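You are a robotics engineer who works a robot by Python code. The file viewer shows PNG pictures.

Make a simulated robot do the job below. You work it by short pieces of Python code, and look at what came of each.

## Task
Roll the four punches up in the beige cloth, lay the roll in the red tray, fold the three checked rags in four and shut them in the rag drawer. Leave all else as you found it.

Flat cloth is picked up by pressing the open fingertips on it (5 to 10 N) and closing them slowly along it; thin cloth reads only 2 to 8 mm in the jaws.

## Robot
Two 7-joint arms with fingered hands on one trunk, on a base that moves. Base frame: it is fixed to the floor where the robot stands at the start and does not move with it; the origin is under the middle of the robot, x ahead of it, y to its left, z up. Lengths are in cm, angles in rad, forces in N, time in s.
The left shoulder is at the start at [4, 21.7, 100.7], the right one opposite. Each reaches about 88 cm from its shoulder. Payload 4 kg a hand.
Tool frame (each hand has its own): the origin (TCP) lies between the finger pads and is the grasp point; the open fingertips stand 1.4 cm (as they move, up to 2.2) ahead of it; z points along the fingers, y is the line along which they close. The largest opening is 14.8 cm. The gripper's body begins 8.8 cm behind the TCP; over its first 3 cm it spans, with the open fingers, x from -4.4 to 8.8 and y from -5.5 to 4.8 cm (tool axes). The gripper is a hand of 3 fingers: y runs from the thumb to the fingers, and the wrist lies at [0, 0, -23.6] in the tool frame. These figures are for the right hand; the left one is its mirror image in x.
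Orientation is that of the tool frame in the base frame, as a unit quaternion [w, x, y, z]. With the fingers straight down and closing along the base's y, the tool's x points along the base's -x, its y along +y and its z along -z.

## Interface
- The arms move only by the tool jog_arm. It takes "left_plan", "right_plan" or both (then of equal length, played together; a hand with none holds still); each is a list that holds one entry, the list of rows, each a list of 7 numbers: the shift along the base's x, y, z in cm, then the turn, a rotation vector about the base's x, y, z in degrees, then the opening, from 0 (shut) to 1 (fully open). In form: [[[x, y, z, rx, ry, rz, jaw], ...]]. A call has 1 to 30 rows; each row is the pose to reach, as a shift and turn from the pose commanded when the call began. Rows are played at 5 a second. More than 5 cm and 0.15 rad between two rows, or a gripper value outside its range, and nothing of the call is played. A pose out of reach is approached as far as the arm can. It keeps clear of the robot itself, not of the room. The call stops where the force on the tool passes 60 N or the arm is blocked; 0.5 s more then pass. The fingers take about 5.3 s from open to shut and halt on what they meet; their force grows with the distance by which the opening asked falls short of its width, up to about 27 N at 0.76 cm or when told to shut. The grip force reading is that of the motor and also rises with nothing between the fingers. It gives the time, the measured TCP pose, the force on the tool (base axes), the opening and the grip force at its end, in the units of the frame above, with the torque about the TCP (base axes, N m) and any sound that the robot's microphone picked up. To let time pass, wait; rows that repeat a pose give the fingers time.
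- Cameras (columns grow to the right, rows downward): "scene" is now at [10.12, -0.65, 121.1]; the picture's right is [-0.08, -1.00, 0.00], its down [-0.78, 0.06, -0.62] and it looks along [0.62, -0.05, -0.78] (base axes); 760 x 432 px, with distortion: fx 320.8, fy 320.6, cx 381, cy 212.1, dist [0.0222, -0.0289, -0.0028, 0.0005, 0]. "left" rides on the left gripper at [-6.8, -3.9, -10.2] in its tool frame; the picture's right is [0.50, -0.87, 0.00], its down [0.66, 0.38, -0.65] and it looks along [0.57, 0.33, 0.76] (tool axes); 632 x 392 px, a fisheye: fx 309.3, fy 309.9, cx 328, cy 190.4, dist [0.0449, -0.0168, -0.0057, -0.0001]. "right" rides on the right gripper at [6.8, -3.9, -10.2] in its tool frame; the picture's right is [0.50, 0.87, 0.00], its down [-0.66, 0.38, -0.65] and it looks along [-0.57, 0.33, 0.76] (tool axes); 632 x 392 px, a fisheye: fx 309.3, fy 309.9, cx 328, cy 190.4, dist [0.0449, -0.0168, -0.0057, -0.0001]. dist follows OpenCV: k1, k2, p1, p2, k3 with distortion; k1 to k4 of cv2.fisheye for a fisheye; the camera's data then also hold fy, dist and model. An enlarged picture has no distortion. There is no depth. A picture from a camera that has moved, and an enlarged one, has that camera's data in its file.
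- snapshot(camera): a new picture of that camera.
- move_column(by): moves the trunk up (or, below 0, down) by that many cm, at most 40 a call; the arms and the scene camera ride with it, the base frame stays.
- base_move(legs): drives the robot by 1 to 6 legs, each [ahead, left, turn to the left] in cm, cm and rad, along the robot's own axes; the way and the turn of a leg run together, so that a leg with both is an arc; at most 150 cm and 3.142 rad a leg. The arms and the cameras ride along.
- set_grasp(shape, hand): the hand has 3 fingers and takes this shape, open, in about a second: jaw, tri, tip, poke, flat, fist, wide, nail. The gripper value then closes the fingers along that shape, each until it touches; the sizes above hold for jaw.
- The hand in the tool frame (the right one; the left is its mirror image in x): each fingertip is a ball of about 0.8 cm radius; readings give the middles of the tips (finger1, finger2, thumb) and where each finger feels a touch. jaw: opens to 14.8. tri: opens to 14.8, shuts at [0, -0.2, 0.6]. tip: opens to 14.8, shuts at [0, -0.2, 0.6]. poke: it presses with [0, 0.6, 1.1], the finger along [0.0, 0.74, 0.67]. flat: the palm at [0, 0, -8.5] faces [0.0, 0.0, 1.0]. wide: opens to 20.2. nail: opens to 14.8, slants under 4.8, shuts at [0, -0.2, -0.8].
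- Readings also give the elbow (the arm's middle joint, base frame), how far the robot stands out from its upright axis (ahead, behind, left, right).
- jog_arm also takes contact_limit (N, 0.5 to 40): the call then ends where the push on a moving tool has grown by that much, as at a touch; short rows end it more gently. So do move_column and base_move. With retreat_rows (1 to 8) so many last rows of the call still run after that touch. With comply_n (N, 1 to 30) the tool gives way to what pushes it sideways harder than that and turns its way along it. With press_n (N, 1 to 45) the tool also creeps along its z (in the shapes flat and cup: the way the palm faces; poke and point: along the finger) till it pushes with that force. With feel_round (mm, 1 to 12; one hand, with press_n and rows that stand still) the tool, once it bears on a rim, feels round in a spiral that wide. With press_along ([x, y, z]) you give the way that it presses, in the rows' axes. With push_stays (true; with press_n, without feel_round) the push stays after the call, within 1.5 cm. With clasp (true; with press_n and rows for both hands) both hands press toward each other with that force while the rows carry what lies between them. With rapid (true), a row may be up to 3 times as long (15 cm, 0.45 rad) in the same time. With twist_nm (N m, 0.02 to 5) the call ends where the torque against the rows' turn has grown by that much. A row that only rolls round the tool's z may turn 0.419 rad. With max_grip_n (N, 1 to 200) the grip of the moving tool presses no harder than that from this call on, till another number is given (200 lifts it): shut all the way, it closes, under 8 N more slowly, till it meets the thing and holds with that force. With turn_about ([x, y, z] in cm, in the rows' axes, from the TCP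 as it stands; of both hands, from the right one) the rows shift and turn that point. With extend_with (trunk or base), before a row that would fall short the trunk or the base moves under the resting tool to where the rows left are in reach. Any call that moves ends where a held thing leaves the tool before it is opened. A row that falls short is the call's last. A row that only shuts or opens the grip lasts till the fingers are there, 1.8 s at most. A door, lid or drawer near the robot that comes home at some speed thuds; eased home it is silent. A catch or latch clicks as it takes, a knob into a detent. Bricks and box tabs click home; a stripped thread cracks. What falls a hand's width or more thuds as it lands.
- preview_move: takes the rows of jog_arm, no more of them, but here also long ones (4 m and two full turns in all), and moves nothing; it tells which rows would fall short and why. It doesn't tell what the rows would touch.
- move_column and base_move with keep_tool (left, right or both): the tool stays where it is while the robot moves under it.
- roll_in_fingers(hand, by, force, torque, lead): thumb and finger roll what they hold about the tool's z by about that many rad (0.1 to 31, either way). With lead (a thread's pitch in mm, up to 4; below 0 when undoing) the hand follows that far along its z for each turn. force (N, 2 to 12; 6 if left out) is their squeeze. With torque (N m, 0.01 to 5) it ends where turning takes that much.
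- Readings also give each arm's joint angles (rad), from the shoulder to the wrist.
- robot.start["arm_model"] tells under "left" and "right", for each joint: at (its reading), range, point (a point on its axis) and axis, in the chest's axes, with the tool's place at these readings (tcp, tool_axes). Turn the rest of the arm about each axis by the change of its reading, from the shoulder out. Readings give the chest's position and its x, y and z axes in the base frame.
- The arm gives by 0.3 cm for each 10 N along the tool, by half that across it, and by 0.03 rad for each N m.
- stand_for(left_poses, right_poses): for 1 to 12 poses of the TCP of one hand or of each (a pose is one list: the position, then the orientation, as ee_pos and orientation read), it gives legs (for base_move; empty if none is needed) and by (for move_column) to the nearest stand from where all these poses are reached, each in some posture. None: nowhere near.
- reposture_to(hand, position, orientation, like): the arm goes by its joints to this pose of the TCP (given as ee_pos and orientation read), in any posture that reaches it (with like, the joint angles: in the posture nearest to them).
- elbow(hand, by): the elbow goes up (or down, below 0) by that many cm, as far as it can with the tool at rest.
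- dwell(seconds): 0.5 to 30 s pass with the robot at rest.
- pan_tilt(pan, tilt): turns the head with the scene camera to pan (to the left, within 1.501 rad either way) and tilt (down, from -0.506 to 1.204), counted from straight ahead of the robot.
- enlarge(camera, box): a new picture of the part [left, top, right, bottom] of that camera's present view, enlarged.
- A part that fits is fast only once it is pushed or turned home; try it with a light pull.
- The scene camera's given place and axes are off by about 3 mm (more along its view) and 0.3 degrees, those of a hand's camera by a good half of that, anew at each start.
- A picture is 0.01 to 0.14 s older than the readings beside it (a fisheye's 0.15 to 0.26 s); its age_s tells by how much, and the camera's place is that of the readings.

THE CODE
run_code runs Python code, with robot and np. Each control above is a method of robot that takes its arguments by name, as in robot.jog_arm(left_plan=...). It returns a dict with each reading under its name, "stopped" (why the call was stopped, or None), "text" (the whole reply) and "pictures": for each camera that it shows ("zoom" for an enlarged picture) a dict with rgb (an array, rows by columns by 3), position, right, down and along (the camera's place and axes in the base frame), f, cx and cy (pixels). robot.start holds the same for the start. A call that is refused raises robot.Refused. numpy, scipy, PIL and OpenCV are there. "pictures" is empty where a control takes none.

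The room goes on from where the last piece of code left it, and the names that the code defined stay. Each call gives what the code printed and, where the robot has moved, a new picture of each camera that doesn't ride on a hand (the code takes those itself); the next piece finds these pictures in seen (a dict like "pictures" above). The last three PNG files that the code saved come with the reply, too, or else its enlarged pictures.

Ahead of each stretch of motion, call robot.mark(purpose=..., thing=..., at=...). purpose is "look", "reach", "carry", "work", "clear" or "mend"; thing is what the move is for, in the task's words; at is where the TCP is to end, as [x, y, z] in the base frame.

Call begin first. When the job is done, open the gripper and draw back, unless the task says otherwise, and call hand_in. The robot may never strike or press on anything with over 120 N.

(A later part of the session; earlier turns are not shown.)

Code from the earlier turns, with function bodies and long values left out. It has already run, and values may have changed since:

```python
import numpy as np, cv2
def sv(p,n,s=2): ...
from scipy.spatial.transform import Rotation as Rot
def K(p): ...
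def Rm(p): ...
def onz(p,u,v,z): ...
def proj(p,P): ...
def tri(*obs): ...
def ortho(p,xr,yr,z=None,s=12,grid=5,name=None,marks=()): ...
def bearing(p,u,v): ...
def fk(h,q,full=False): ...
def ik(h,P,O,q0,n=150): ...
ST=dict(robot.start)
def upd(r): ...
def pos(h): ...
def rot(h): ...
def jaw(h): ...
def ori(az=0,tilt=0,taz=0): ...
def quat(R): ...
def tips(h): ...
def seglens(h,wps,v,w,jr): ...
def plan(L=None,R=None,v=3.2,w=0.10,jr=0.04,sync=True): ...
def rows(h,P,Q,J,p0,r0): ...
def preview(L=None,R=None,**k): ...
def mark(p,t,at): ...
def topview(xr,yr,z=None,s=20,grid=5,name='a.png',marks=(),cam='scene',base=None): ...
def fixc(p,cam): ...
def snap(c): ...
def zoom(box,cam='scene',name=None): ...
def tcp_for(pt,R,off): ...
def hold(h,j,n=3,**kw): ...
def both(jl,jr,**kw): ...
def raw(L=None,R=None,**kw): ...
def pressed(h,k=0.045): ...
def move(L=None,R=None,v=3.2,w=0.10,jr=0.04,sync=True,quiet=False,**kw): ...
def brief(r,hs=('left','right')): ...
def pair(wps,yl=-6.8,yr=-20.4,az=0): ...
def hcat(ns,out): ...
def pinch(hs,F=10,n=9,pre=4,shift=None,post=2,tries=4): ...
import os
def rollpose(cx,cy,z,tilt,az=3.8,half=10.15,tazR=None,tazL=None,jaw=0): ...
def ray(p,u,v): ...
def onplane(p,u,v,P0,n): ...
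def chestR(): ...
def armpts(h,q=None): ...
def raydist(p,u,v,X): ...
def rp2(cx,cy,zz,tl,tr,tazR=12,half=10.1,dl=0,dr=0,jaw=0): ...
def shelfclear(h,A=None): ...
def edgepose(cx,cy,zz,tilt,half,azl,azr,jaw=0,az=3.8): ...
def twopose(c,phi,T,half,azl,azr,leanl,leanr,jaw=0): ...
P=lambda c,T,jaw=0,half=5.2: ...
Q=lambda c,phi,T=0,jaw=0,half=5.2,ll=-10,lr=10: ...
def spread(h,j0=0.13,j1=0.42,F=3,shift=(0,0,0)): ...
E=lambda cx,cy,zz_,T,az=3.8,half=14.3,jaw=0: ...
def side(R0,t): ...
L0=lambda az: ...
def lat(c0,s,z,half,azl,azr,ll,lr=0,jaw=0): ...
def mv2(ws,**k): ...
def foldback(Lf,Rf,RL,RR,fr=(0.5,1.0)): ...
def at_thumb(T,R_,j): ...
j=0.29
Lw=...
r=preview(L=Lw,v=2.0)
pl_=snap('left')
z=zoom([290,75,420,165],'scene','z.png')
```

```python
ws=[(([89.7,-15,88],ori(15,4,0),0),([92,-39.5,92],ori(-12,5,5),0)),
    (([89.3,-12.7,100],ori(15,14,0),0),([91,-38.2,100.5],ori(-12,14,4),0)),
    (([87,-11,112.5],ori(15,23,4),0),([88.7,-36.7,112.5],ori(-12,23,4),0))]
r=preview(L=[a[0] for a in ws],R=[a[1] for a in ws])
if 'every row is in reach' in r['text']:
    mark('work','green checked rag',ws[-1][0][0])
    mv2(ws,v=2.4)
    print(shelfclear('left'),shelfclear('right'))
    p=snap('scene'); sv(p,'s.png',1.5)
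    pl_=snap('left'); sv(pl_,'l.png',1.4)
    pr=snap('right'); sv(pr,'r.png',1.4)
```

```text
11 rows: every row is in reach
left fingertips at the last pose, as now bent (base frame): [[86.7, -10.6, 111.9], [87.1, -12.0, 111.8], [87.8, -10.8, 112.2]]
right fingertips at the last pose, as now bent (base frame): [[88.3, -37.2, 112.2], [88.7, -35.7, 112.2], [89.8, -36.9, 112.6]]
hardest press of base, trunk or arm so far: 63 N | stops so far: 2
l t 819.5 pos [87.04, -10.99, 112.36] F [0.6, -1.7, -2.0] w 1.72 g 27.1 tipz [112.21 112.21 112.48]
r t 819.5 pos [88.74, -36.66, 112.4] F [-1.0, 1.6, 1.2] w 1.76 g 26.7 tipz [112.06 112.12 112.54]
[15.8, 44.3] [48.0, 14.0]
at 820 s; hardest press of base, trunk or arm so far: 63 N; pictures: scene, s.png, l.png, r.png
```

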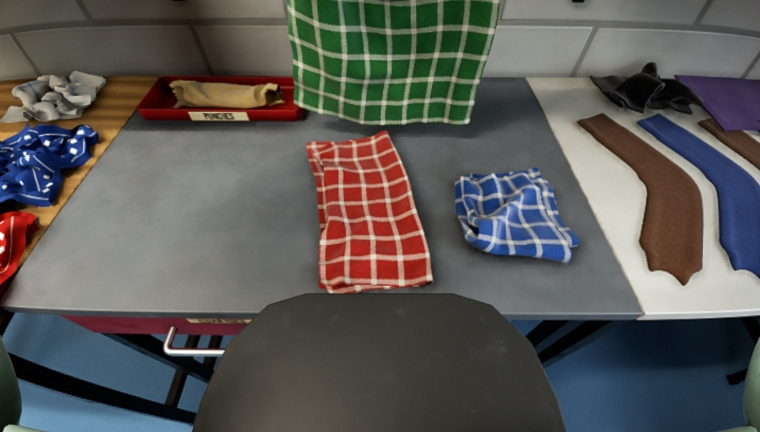

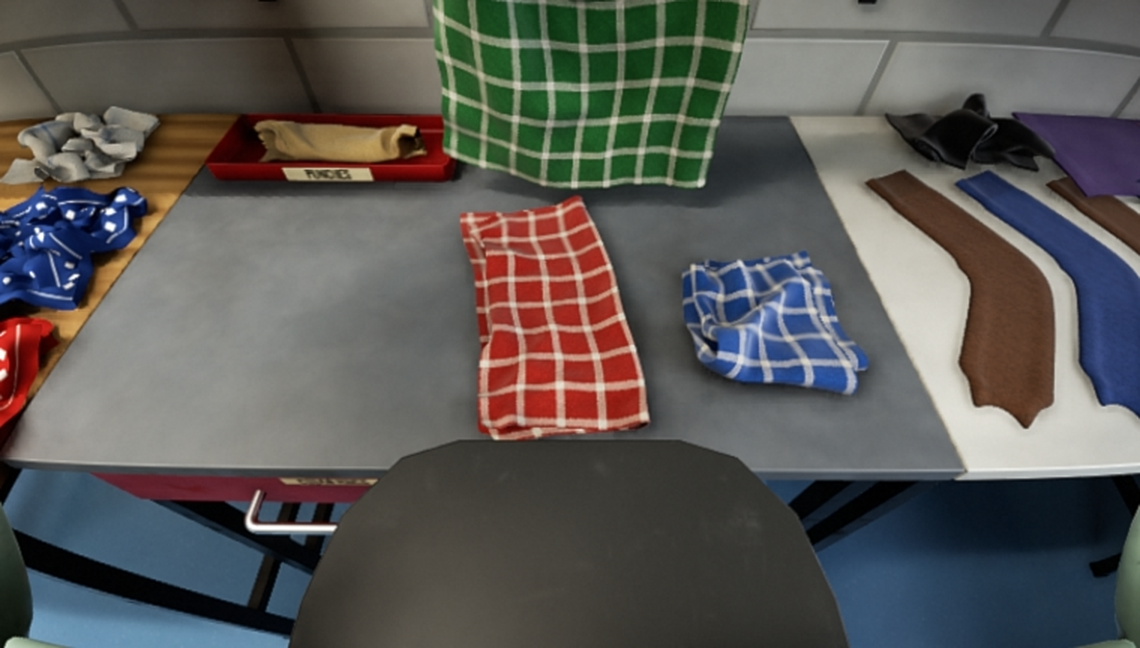

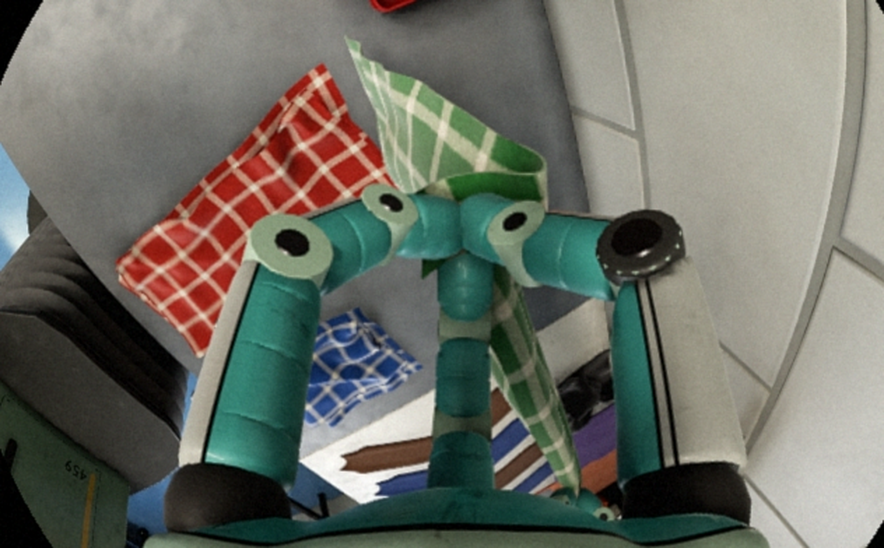

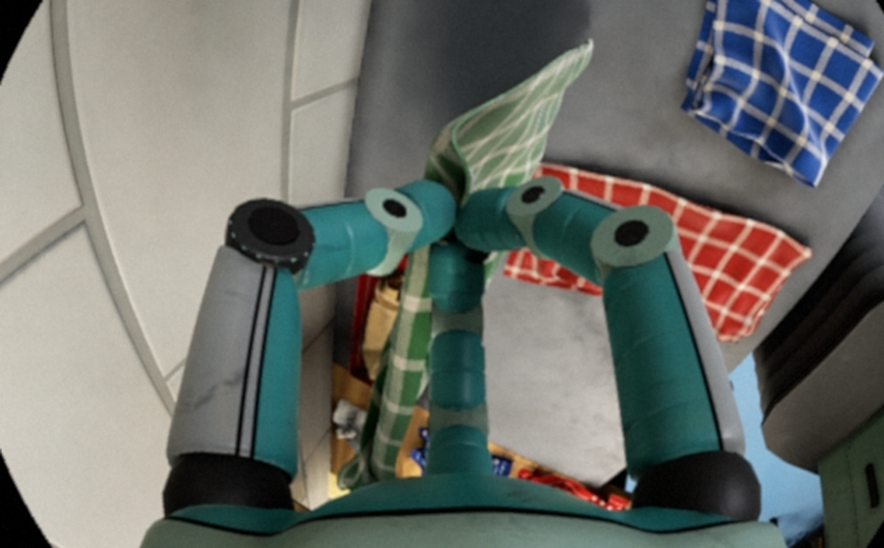

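```python
print(tri((p,443/1.5,150/1.5),(pl_,346/1.4,37/1.4)),tri((p,704/1.5,186/1.5),(pr,590/1.4,40/1.4)))
H=12.75
def hp(c,phi,oL,oR,H_=None):
    h=H if H_ is None else H_
    u=np.array([np.cos(np.radians(phi)),np.sin(np.radians(phi)),0]);c=np.array(c,float)
    return (c+h*u,oL,0),(c-h*u,oR,0)
ws=[hp([82.5,-24.5,113.3],120,ori(38,14,0),ori(10,23,8)),
    hp([77.5,-26.5,113.5],155,ori(68,4,0),ori(42,24,15)),
    hp([75.3,-28,113.3],185,ori(92,0,0),ori(68,24,20))]
print([ (a[0][0].round(1),a[1][0].round(1)) for a in ws])
r=preview(L=[a[0] for a in ws],R=[a[1] for a in ws])
```

```text
(array([89.12, -6.91, 85.73]), [0.48, 0.48]) (array([ 89.52, -40.18,  82.22]), [0.27, 0.27])
[(array([ 76.1, -13.5, 113.3]), array([ 88.9, -35.5, 113.3])), (array([ 65.9, -21.1, 113.5]), array([ 89.1, -31.9, 113.5])), (array([ 62.6, -29.1, 113.3]), array([ 88. , -26.9, 113.3]))]
15 rows: every row is in reach
left fingertips at the last pose, as now bent (base frame): [[62.1, -29.3, 113.4], [63.6, -29.4, 113.3], [62.6, -28.3, 113.2]]
right fingertips at the last pose, as now bent (base frame): [[88.5, -27.5, 113.4], [87.2, -26.9, 112.8], [88.5, -26.0, 113.4]]
at 822 s; hardest press of base, trunk or arm so far: 63 N; pictures: scene
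```

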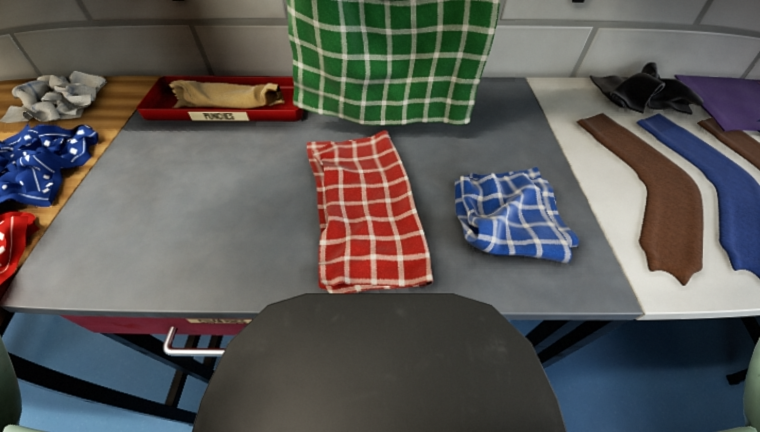

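```python
mark('carry','green checked rag',[83,-9,113.3])
r=mv2(ws,v=2.4,w=0.09)
if not r['stopped']:
    hd=ST['robot x, y, heading'][2]
    def leg(dx,dy,hd): return [dx*np.cos(hd)+dy*np.sin(hd),-dx*np.sin(hd)+dy*np.cos(hd),0]
    r=upd(robot.base_move(legs=[leg(-4.5,3,hd),leg(-0.5,15,hd)]));brief(r);print(ST['robot x, y, heading'])
    print(shelfclear('left'),shelfclear('right'))
    p=snap('scene'); sv(p,'s.png',1.5)
    pl_=snap('left'); sv(pl_,'l.png',1.4)
    pr=snap('right'); sv(pr,'r.png',1.4)
```

```text
hardest press of base, trunk or arm so far: 63 N | stops so far: 2
l t 825.9 pos [62.63, -29.16, 113.35] F [3.4, 1.1, -0.7] w 1.67 g 27.3 tipz [113.34 113.11 113.15]
r t 825.9 pos [87.97, -26.89, 113.4] F [-3.2, -1.5, 1.5] w 1.65 g 27.1 tipz [113.42 112.8  113.46]
hardest press of base, trunk or arm so far: 63 N | stops so far: 2
l t 828.3 pos [57.68, -11.13, 113.33] F [3.4, 1.5, -0.5] w 1.67 g 26.9 tipz [113.32 113.23 113.13]
r t 828.3 pos [82.97, -9.0, 113.33] F [-3.5, -1.9, 0.9] w 1.65 g 26.9 tipz [113.35 112.73 113.39]
[22.11, -9.57, 0.072]
[21.6, 50.8] [23.8, 33.8]
at 829 s; hardest press of base, trunk or arm so far: 63 N; pictures: scene, s.png, l.png, r.png
```

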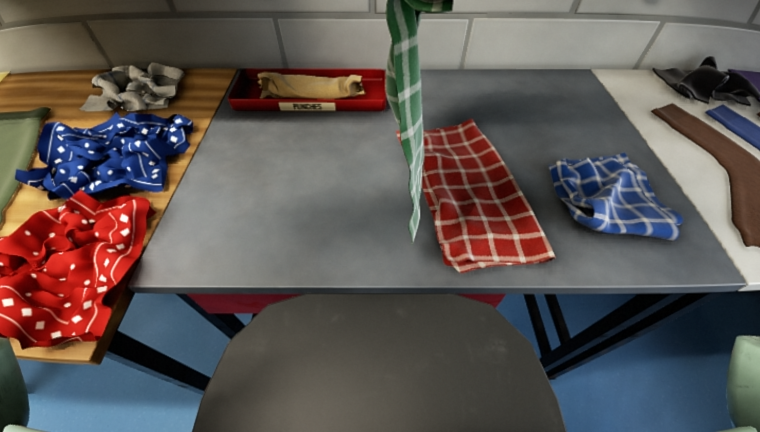

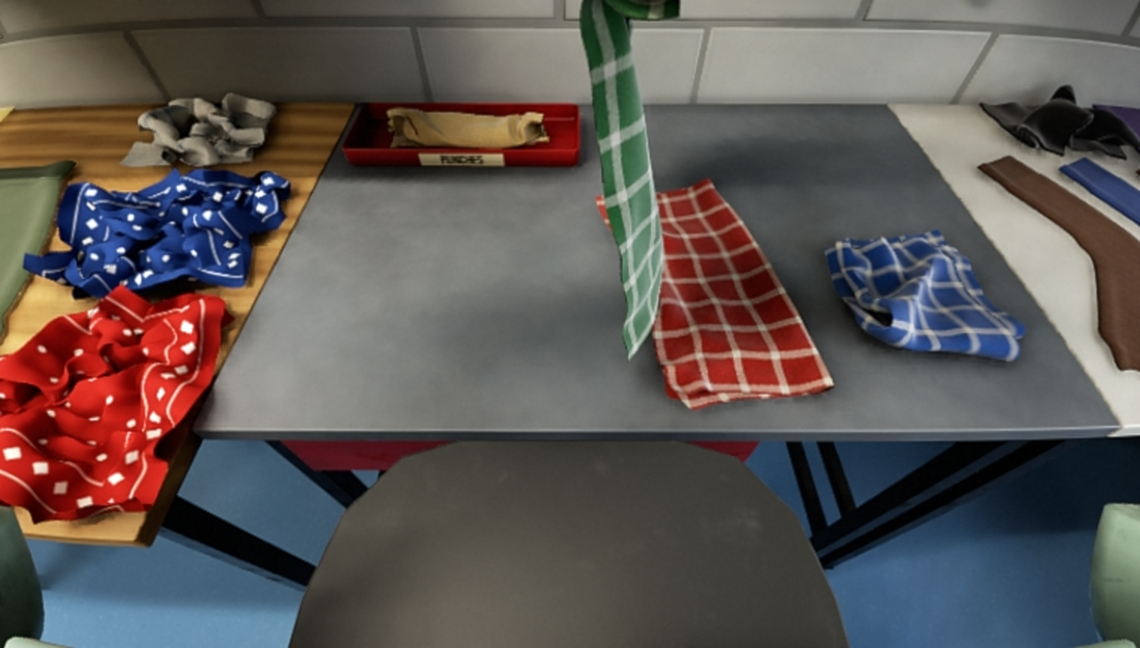

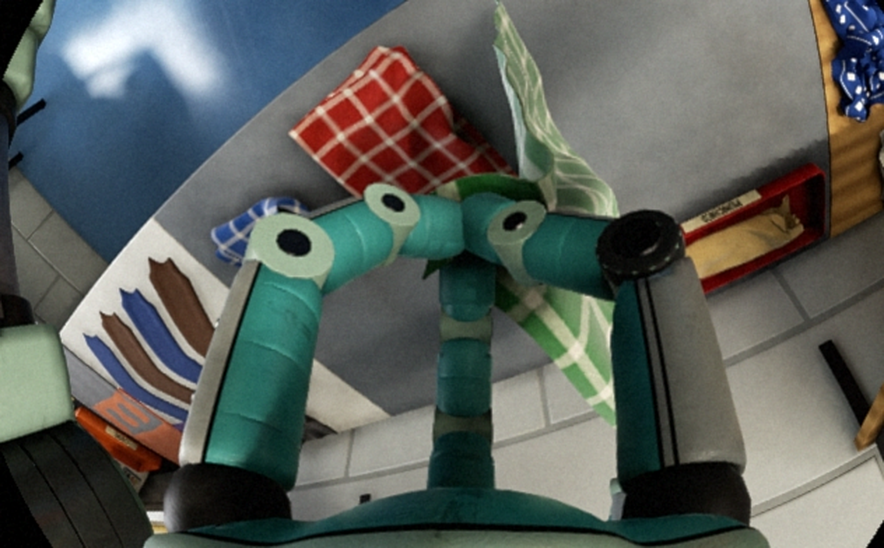

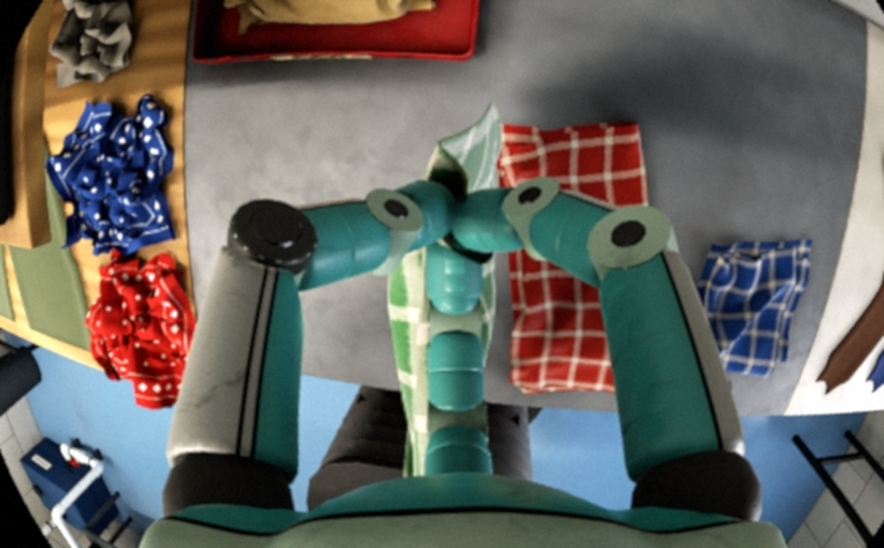

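```python
print(ST['clock'],pos('left'),pos('right'),ST['left_gripper_width'],ST['right_gripper_width'])
p=snap('scene');pl_=snap('left');pr=snap('right')
print('near low',tri((p,629/1.5,359/1.5),(pl_,498/1.4,2/1.4)))
print('far low (ray on z=83)',onz(pr,493/1.4,103/1.4,83.2))
print('red',[onz(p,u/1.5,v/1.5,78.4).round(1) for u,v in [(597,198),(709,180),(832,385),(690,408),(667,392),(655,330)]])
zl=zoom([250,0,480,260],'left','zl.png')
z=zoom([350,0,520,280],'scene','z.png')
```

```text
828.3 [ 57.68 -11.13 113.33] [ 82.97  -9.   113.33] 1.67 1.65
near low (array([54.91, -9.73, 86.73]), [3.11, 3.11])
far low (ray on z=83) [88.96752986 -8.70002861 83.2       ]
red [array([85.9, -9.2, 78.4]), array([ 91. , -24.9,  78.4]), array([ 58. , -33.7,  78.4]), array([ 54.4, -19.4,  78.4]), array([ 56. , -17.3,  78.4]), array([ 63.7, -16.4,  78.4])]
at 832 s; hardest press of base, trunk or arm so far: 63 N; pictures: zl.png, z.png
```

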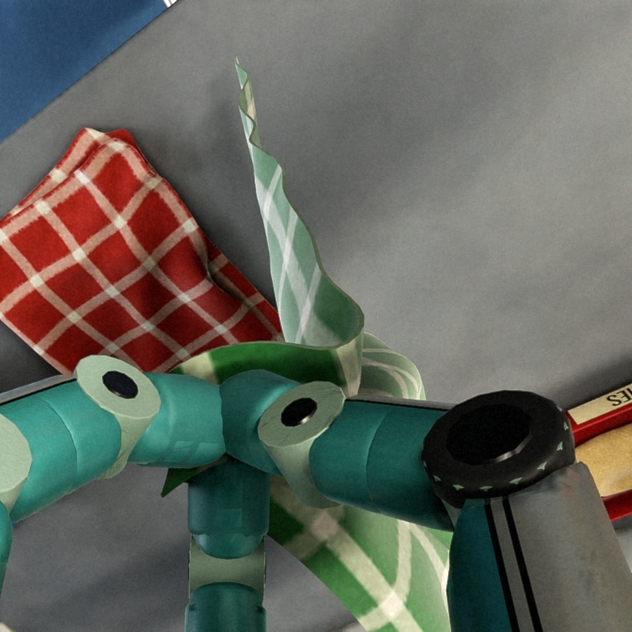

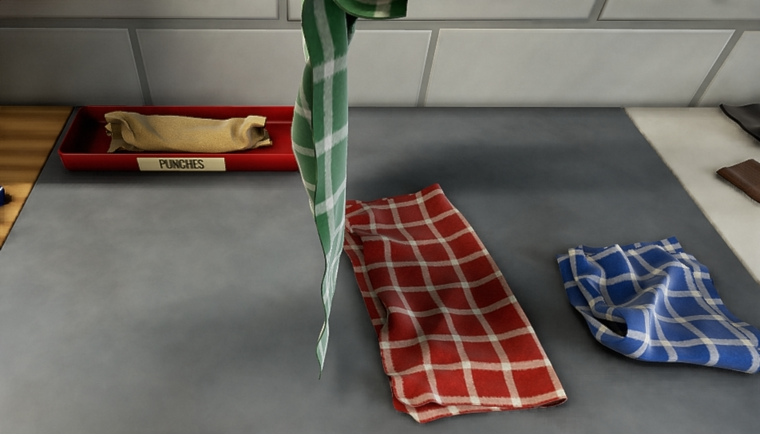

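```python
print('near low',tri((z,319,379),(zl,237,58)))
pr=snap('right'); sv(pr,'r.png',1.4)
A1=np.radians(6);U1=np.array([np.cos(A1),np.sin(A1),0]);W1=np.array([-np.sin(A1),np.cos(A1),0])
H=12.55
def gl(s,zz,oL,oR,c0=(69.6,-9.0)):
    return hp(np.array([c0[0],c0[1],zz])+W1*s,186,oL,oR)
lay=[gl(-1.2,109,ori(92),ori(68,23,22)),gl(1.5,105,ori(92),ori(66,23,28)),gl(11,96.8,ori(92),ori(62,26,42)),gl(17.8,91.3,ori(92),ori(58,30,50))]
print([ (a[0][0].round(1),a[1][0].round(1)) for a in lay])
r=preview(L=[a[0] for a in lay],R=[a[1] for a in lay])
# hand/camera clearance to the left shelf along the path
lo,hi=np.array([74.5,14.5,109.3]),np.array([115,95,118.])
pl2=plan(R=[a[1] for a in lay])['right']
m=[]
for P,Q in zip(pl2[0],pl2[1]):
    pts=[(P+Q.apply([0,0,-d]),rr) for d,rr in((5,6),(11,5.5),(17,5),(23.6,6))]+[(P+Q.apply([7.8,-4.5,-11.5]),3.2),(P+Q.apply([5.5,-3.2,-14]),2)]
    m.append(round(min(np.linalg.norm(X-np.clip(X,lo,hi))-rr for X,rr in pts),1))
print(m)
```

```text
near low (array([55.59, -9.39, 82.81]), [0.49, 0.49])
[(array([ 57.2, -11.5, 109. ]), array([ 82.2,  -8.9, 109. ])), (array([ 57. ,  -8.8, 105. ]), array([ 81.9,  -6.2, 105. ])), (array([56. ,  0.6, 96.8]), array([80.9,  3.3, 96.8])), (array([55.3,  7.4, 91.3]), array([80.2, 10. , 91.3]))]
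10 rows: every row is in reach
left fingertips at the last pose, as now bent (base frame): [[54.9, 7.0, 91.3], [56.4, 7.1, 91.2], [55.2, 8.1, 91.1]]
right fingertips at the last pose, as now bent (base frame): [[80.5, 9.5, 91.1], [79.3, 10.2, 90.9], [80.8, 10.8, 91.5]]
[np.float64(18.2), np.float64(17.6), np.float64(15.7), np.float64(13.8), np.float64(12.0), np.float64(10.3), np.float64(9.1), np.float64(8.0), np.float64(7.0), np.float64(6.5)]
at 833 s; hardest press of base, trunk or arm so far: 63 N; pictures: scene, r.png
```

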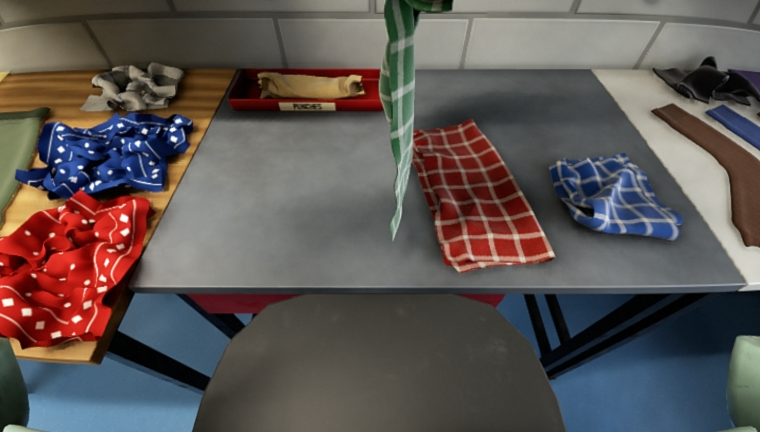

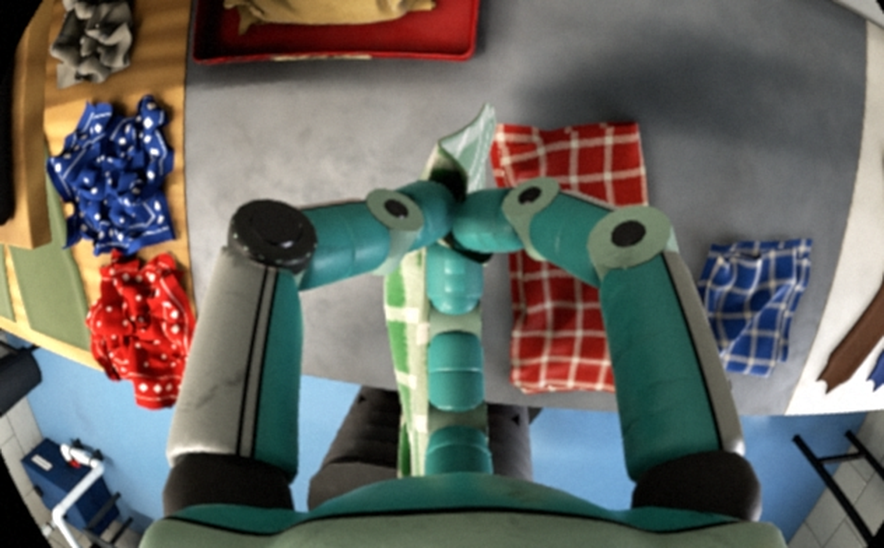

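```python
c1=(69.4,-8.0)
lay=[gl(-1.0,109.3,ori(92),ori(68,23,22),c1),gl(1.8,105.2,ori(92),ori(66,23,28),c1),gl(11.3,97,ori(92),ori(62,26,42),c1),gl(18.6,91.6,ori(92),ori(58,30,50),c1)]
r=preview(L=[a[0] for a in lay],R=[a[1] for a in lay])
if 'every row is in reach' in r['text']:
    mark('work','green checked rag',lay[-1][1][0])
    mv2(lay,v=1.7)
    print(shelfclear('left'),shelfclear('right'))
    p=snap('scene'); sv(p,'s.png',1.5)
    ortho(p,(50,95),(-25,20),78.2,16,5,'o.png')
    pr=snap('right'); sv(pr,'r.png',1.4)
```

```text
10 rows: every row is in reach
left fingertips at the last pose, as now bent (base frame): [[54.6, 8.8, 91.6], [56.1, 8.9, 91.5], [54.9, 9.9, 91.4]]
right fingertips at the last pose, as now bent (base frame): [[80.2, 11.3, 91.4], [79.1, 12.0, 91.2], [80.5, 12.6, 91.8]]
hardest press of base, trunk or arm so far: 63 N | stops so far: 2
l t 837.7 pos [54.97, 9.15, 91.55] F [1.9, 0.7, -0.4] w 1.67 g 27.2 tipz [91.54 91.35 91.35]
r t 837.7 pos [79.86, 11.74, 91.6] F [-2.5, -0.6, 0.5] w 1.63 g 27.0 tipz [91.47 91.14 91.9 ]
[15.8, 68.8] [4.9, 35.8]
at 838 s; hardest press of base, trunk or arm so far: 63 N; pictures: scene, s.png, o.png, r.png
```

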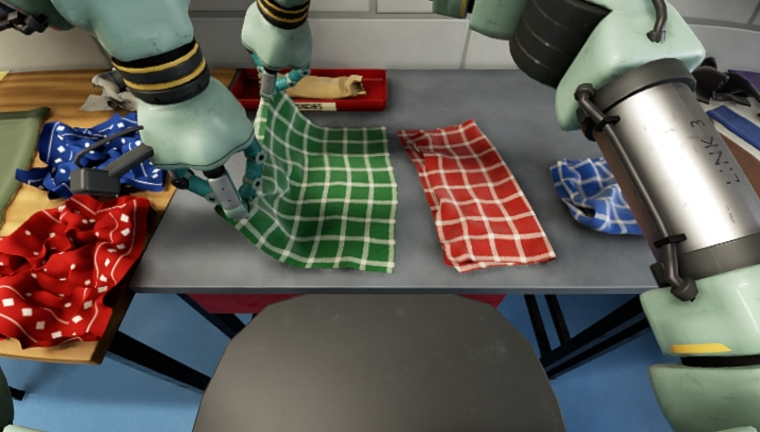

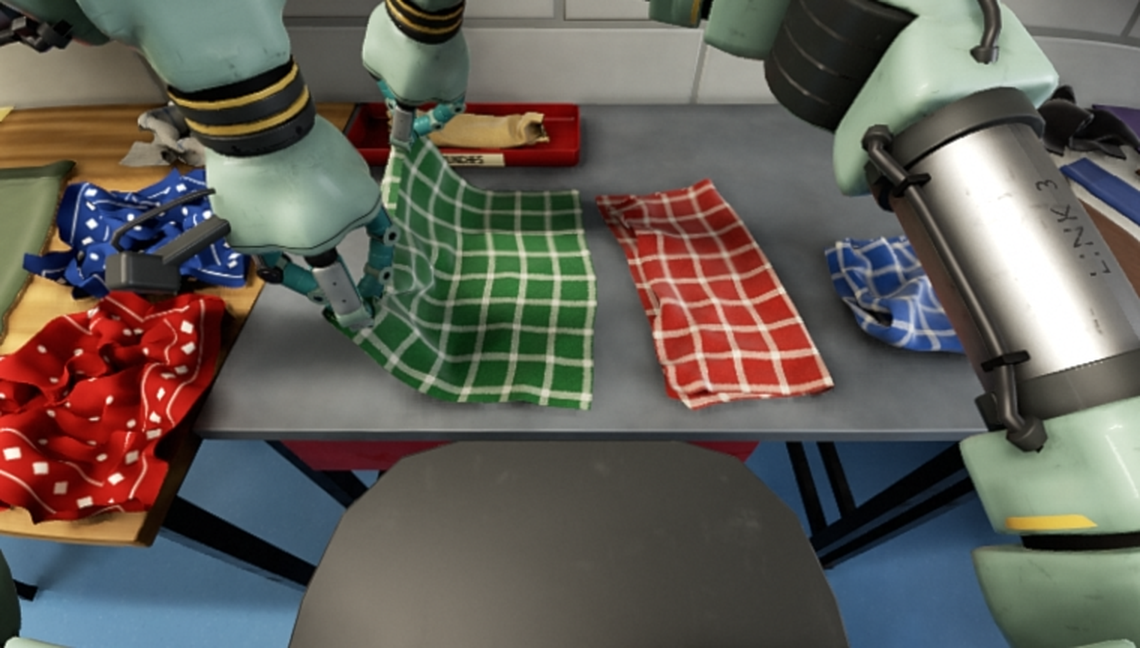

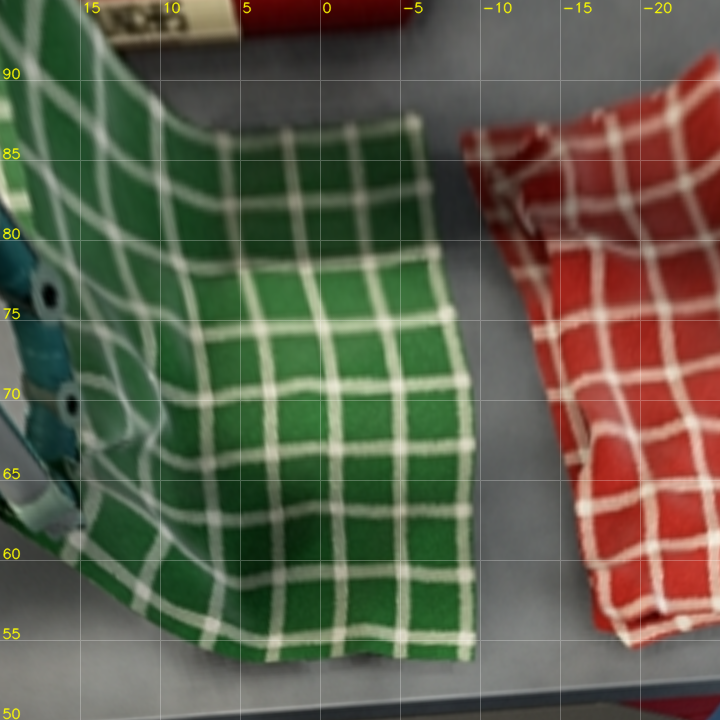

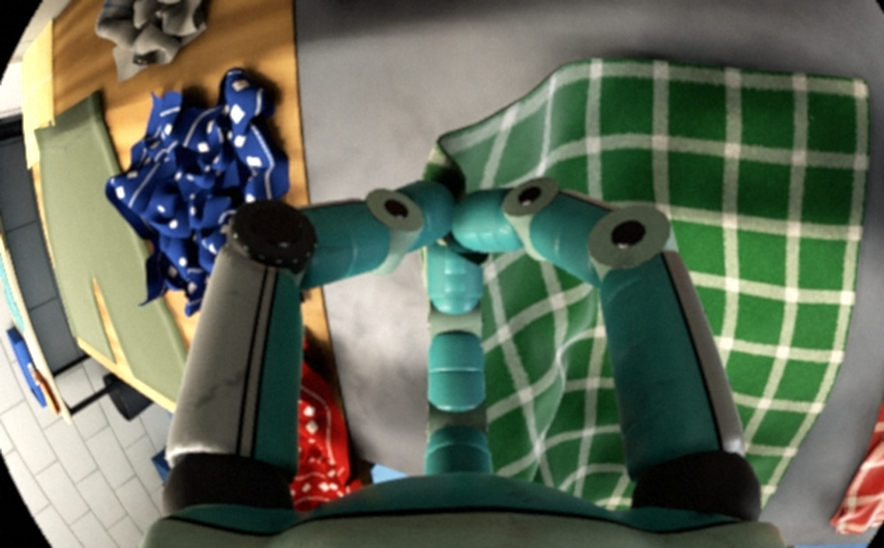

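```python
ws=foldback([57.6,-7.1,80.3],[82.55,-4.6,80.3],ori(96),ori(74))
r=preview(L=[a[0] for a in ws],R=[a[1] for a in ws])
if 'every row is in reach' in r['text']:
    mark('work','green checked rag',[82.55,-4.6,80.3])
    mv2(ws,v=1.6)
    pl_=snap('left'); pr=snap('right')
    ortho(pl_,(50,72),(-14,12),78.4,28,2,'lo.png',marks=[pos('left')[:2]])
    ortho(pr,(70,92),(-12,14),78.4,28,2,'ro.png',marks=[pos('right')[:2]])
    hcat(['lo.png','ro.png'],'h.png')
    sv(pl_,'l.png',1.2);sv(pr,'r.png',1.2);hcat(['l.png','r.png'],'h2.png')
    os.remove('l.png');os.remove('r.png');os.remove('lo.png');os.remove('ro.png')
```

```text
7 rows: every row is in reach
left fingertips at the last pose, as now bent (base frame): [[57.2, -7.4, 80.3], [58.7, -7.3, 80.1], [57.5, -6.4, 80.1]]
right fingertips at the last pose, as now bent (base frame): [[83.0, -5.1, 80.2], [81.6, -4.8, 80.1], [82.9, -3.7, 80.0]]
hardest press of base, trunk or arm so far: 63 N | stops so far: 2
l t 841.5 pos [57.54, -7.17, 80.33] F [0.1, 0.7, 0.0] w 1.67 g 26.9 tipz [80.32 80.12 80.13]
r t 841.5 pos [82.61, -4.59, 80.28] F [-0.8, 0.5, 0.0] w 1.63 g 26.2 tipz [80.23 80.02 80.01]
at 842 s; hardest press of base, trunk or arm so far: 63 N; pictures: scene, h.png, h2.png
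```

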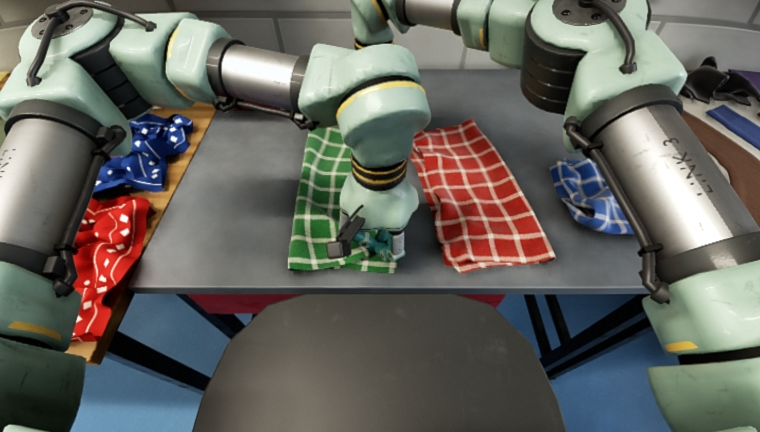

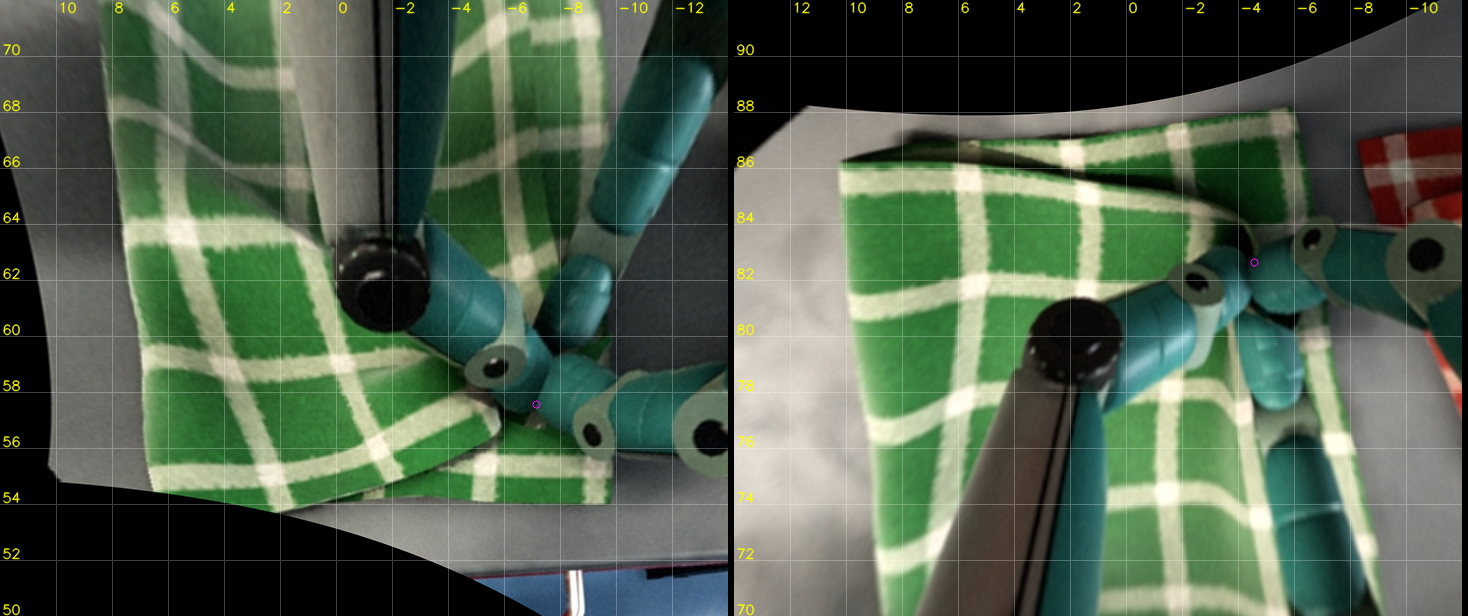

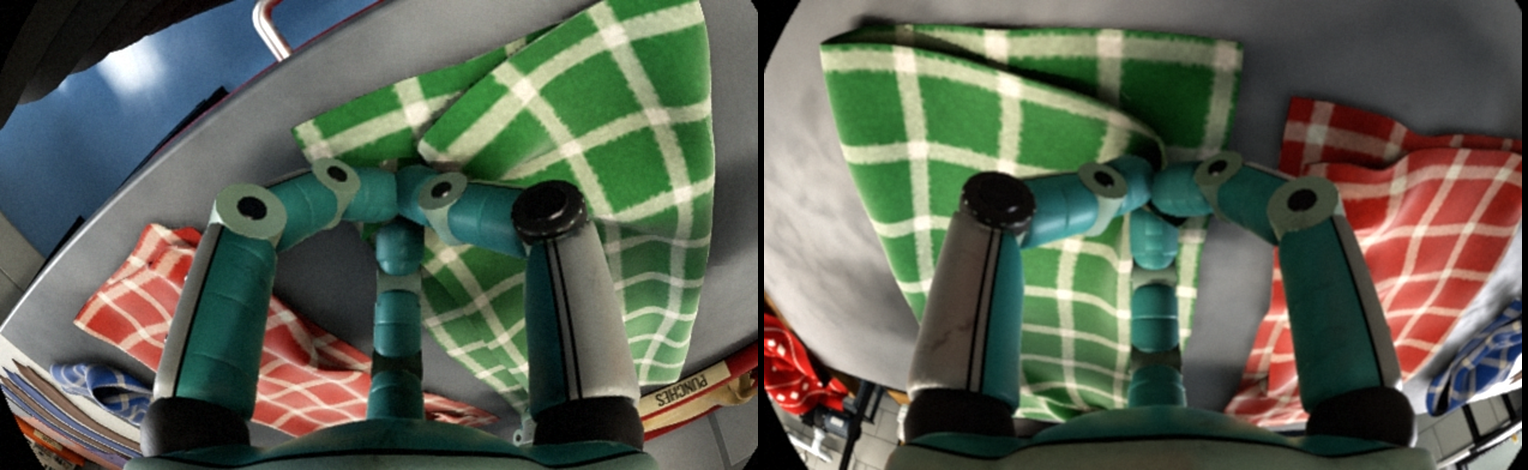

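```python
mark('work','green checked rag',[82.6,-5,79.9])
move(L=[([57.5,-7.6,79.85],ori(96),0)],R=[([82.6,-4.9,79.85],ori(74),0)],v=0.8,quiet=True)
mark('clear','green checked rag',[82.6,-5,86])
spread(['left','right'],j1=0.40,shift={'left':(-0.4,-0.3,0),'right':(0.6,0.0,0)})
move(L=[(pos('left')+[0,0,5.5],rot('left'),0.40)],R=[(pos('right')+[0,0,5.5],rot('right'),0.40)],v=2.0)
pl_=snap('left'); sv(pl_,'l.png',1.4)
pr=snap('right'); sv(pr,'r.png',1.4)
```

```text
hardest press of base, trunk or arm so far: 63 N | stops so far: 2
l t 848.4 pos [57.16, -7.88, 79.75] F [-0.3, 0.6, -0.6] w 5.94 g 0.1 tipz [79.13 79.12 79.21]
r t 848.4 pos [83.18, -4.93, 79.6] F [0.3, -0.6, 2.8] w 6.05 g 0.0 tipz [78.95 79.06 79.05]
hardest press of base, trunk or arm so far: 63 N | stops so far: 2
l t 849.6 pos [57.18, -7.9, 85.22] F [0.2, 1.1, -0.5] w 5.94 g 0.0 tipz [84.6  84.59 84.68]
r t 849.6 pos [83.17, -4.88, 84.99] F [-0.2, 0.8, -0.5] w 5.87 g 0.1 tipz [84.35 84.49 84.4 ]
at 850 s; hardest press of base, trunk or arm so far: 63 N; pictures: scene, l.png, r.png
```

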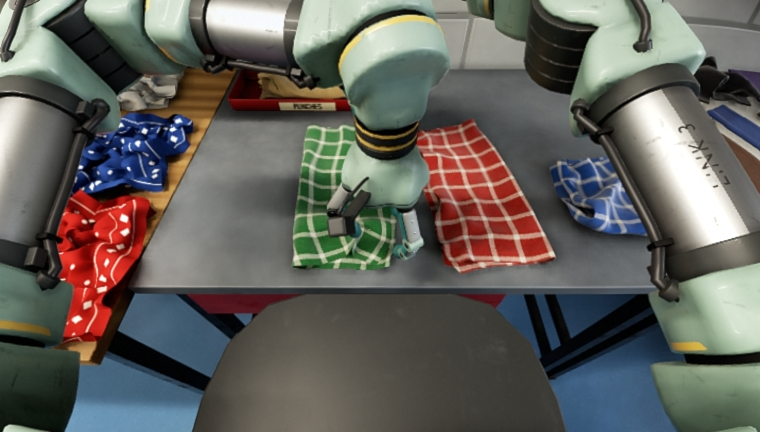

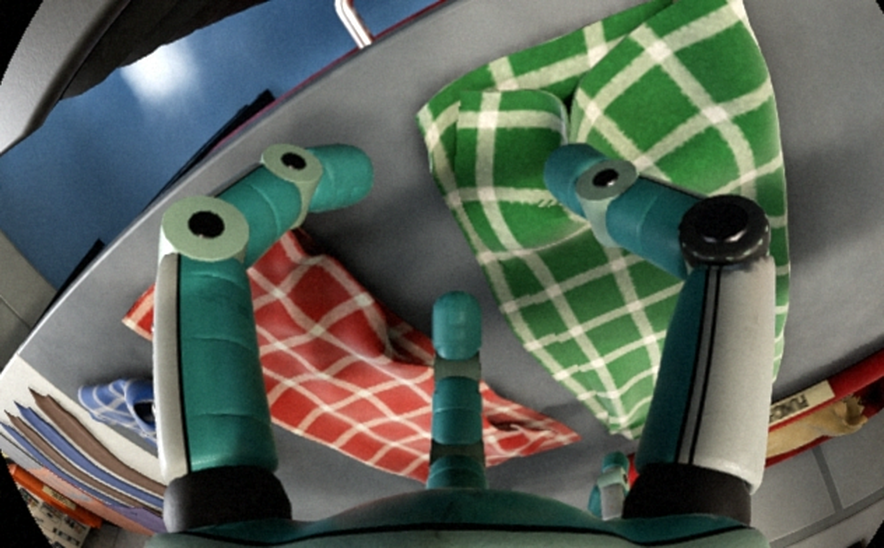

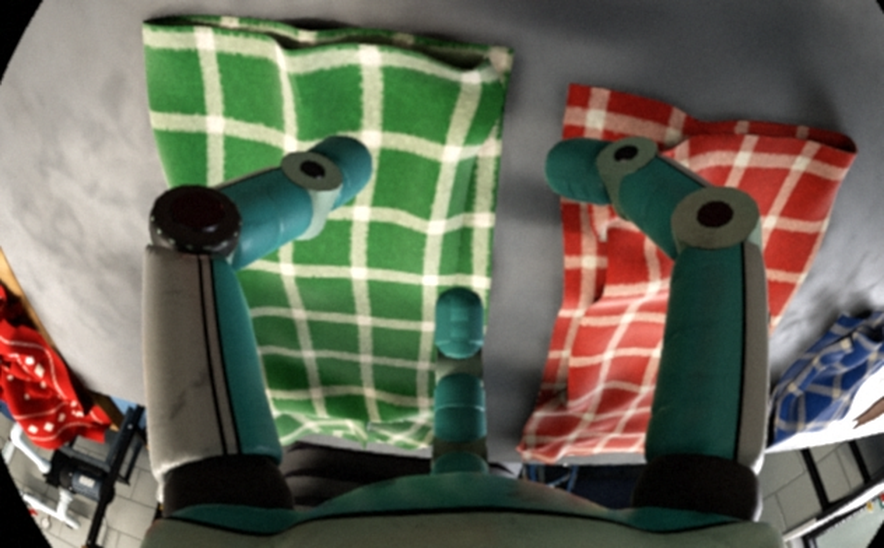

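```python
z=zoom([535,135,700,255],'scene','z.png')
zr=zoom([520,190,632,330],'right','zr.png')
```

```text
at 850 s; hardest press of base, trunk or arm so far: 63 N; pictures: z.png, zr.png
```

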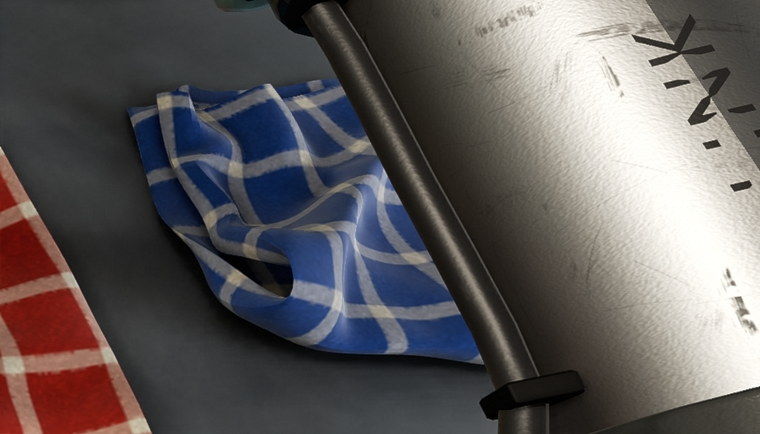

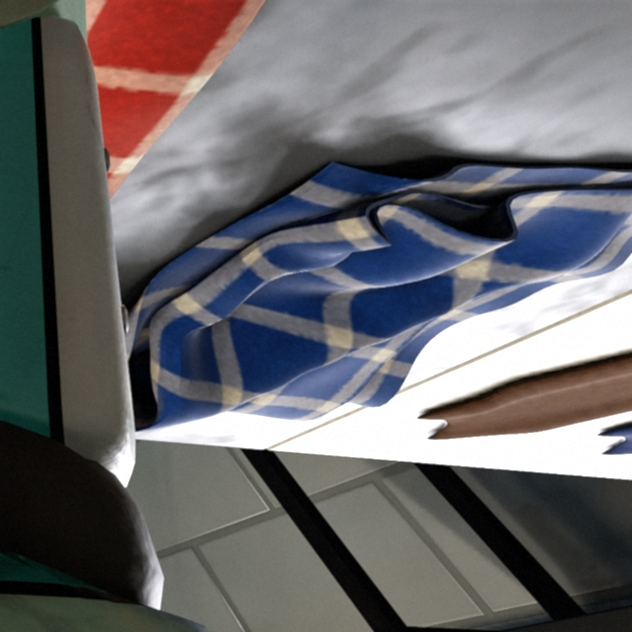

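```python
mark('reach','rag drawer',[48.7,0,69.4])
r=upd(robot.base_move(legs=[[-45,-2.0,0]]));brief(r);print(ST['robot x, y, heading'],ST['stands out'])
p=snap('scene'); sv(p,'s.png',1.5)
uv=proj(p,[[48.2,5,69.4],[49.5,-11.6,69.4]]);print(uv)
z=zoom([uv[0,0]-40,uv[0,1]-50,uv[1,0]+40,uv[1,1]+30],'scene','z.png')
pr=snap('right'); sv(pr,'r.png',1.4)
```

```text
hardest press of base, trunk or arm so far: 63 N | stops so far: 2
l t 852.7 pos [12.51, -13.08, 85.26] F [-0.2, 0.6, -0.6] w 5.94 g 0.0 tipz [84.63 84.64 84.72]
r t 852.7 pos [38.58, -10.05, 85.15] F [0.4, 0.1, -0.8] w 5.87 g 0.1 tipz [84.51 84.64 84.57]
[-22.35, -14.77, 0.071] [72.0, 28.0, 33.0, 28.0]
[[318.87233817 140.42916811]
 [387.03101389 140.31489598]]
at 853 s; hardest press of base, trunk or arm so far: 63 N; pictures: scene, s.png, z.png, r.png
```

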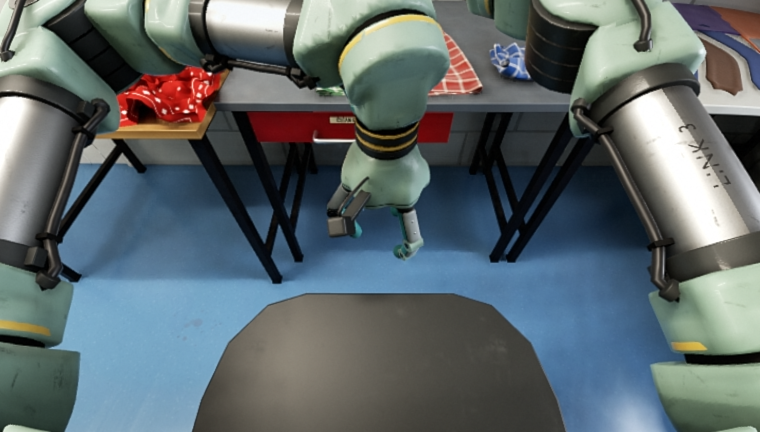

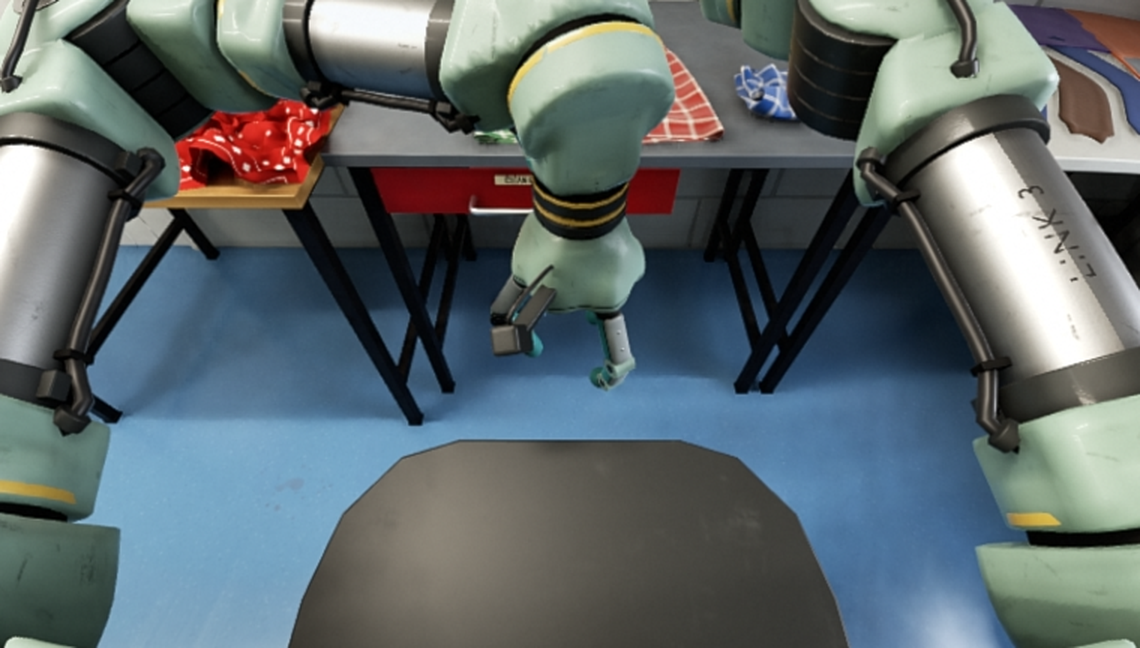

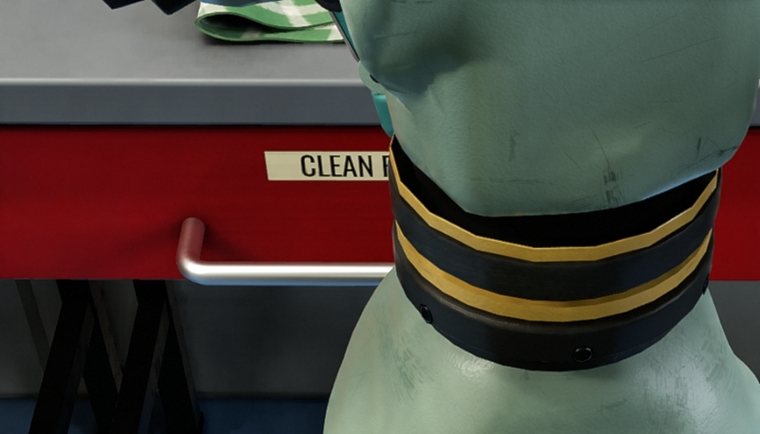

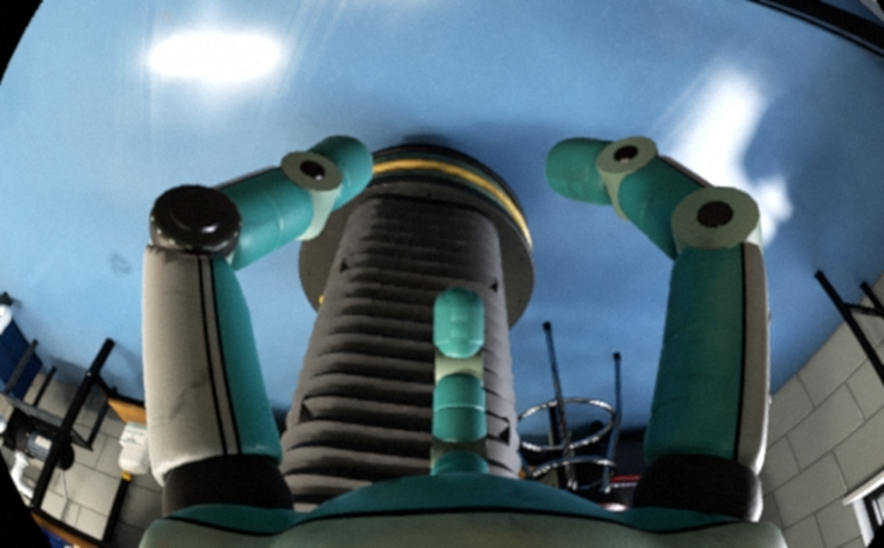

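```python
print('stool legs',onz(pr,548/1.4,325/1.4,0).round(0),onz(pr,617/1.4,355/1.4,0).round(0))
OH=Rot.from_euler('z',-6,degrees=True)*ori(0,58,0)
Lw=[([24,-4,83],ori(55,20,0),0.38),([42.0,0.2,73.5],OH,0.34)]
Rw=[([33,-19,87],ori(40,15,10),0.38),([23,-22,89],ori(4,40,4),0.36)]
r=preview(L=Lw,R=Rw)
if 'every row is in reach' in r['text']:
    move(L=Lw,R=Rw,v=3.2)
    p=snap('scene');pl_=snap('left'); sv(pl_,'l.png',1.4)
    uv=proj(p,[[48.2,5,69.4],[49.5,-11.6,69.4]])
    z=zoom([uv[0,0]-40,uv[0,1]-50,uv[1,0]+40,uv[1,1]+30],'scene','z.png')
```

```text
stool legs [-52. -63.   0.] [-62. -96.   0.]
21 rows: left hand would fall short: row 19, 20, 21 (row 19: joint 5 at its end (1 is at the shoulder); short by 1.2 cm and 0.07 rad; another posture of the arm reaches the last pose; with extend_with the robot looks for a place from which the rows are in reach)
left fingertips at the last pose, as now bent (base frame): [[41.9, 3.4, 71.6], [41.2, -3.0, 71.6], [44.5, -0.1, 76.4]]
right fingertips at the last pose, as now bent (base frame): [[22.2, -25.3, 87.3], [21.7, -18.8, 87.4], [26.4, -21.8, 90.9]]
at 853 s; hardest press of base, trunk or arm so far: 63 N; pictures: scene
```

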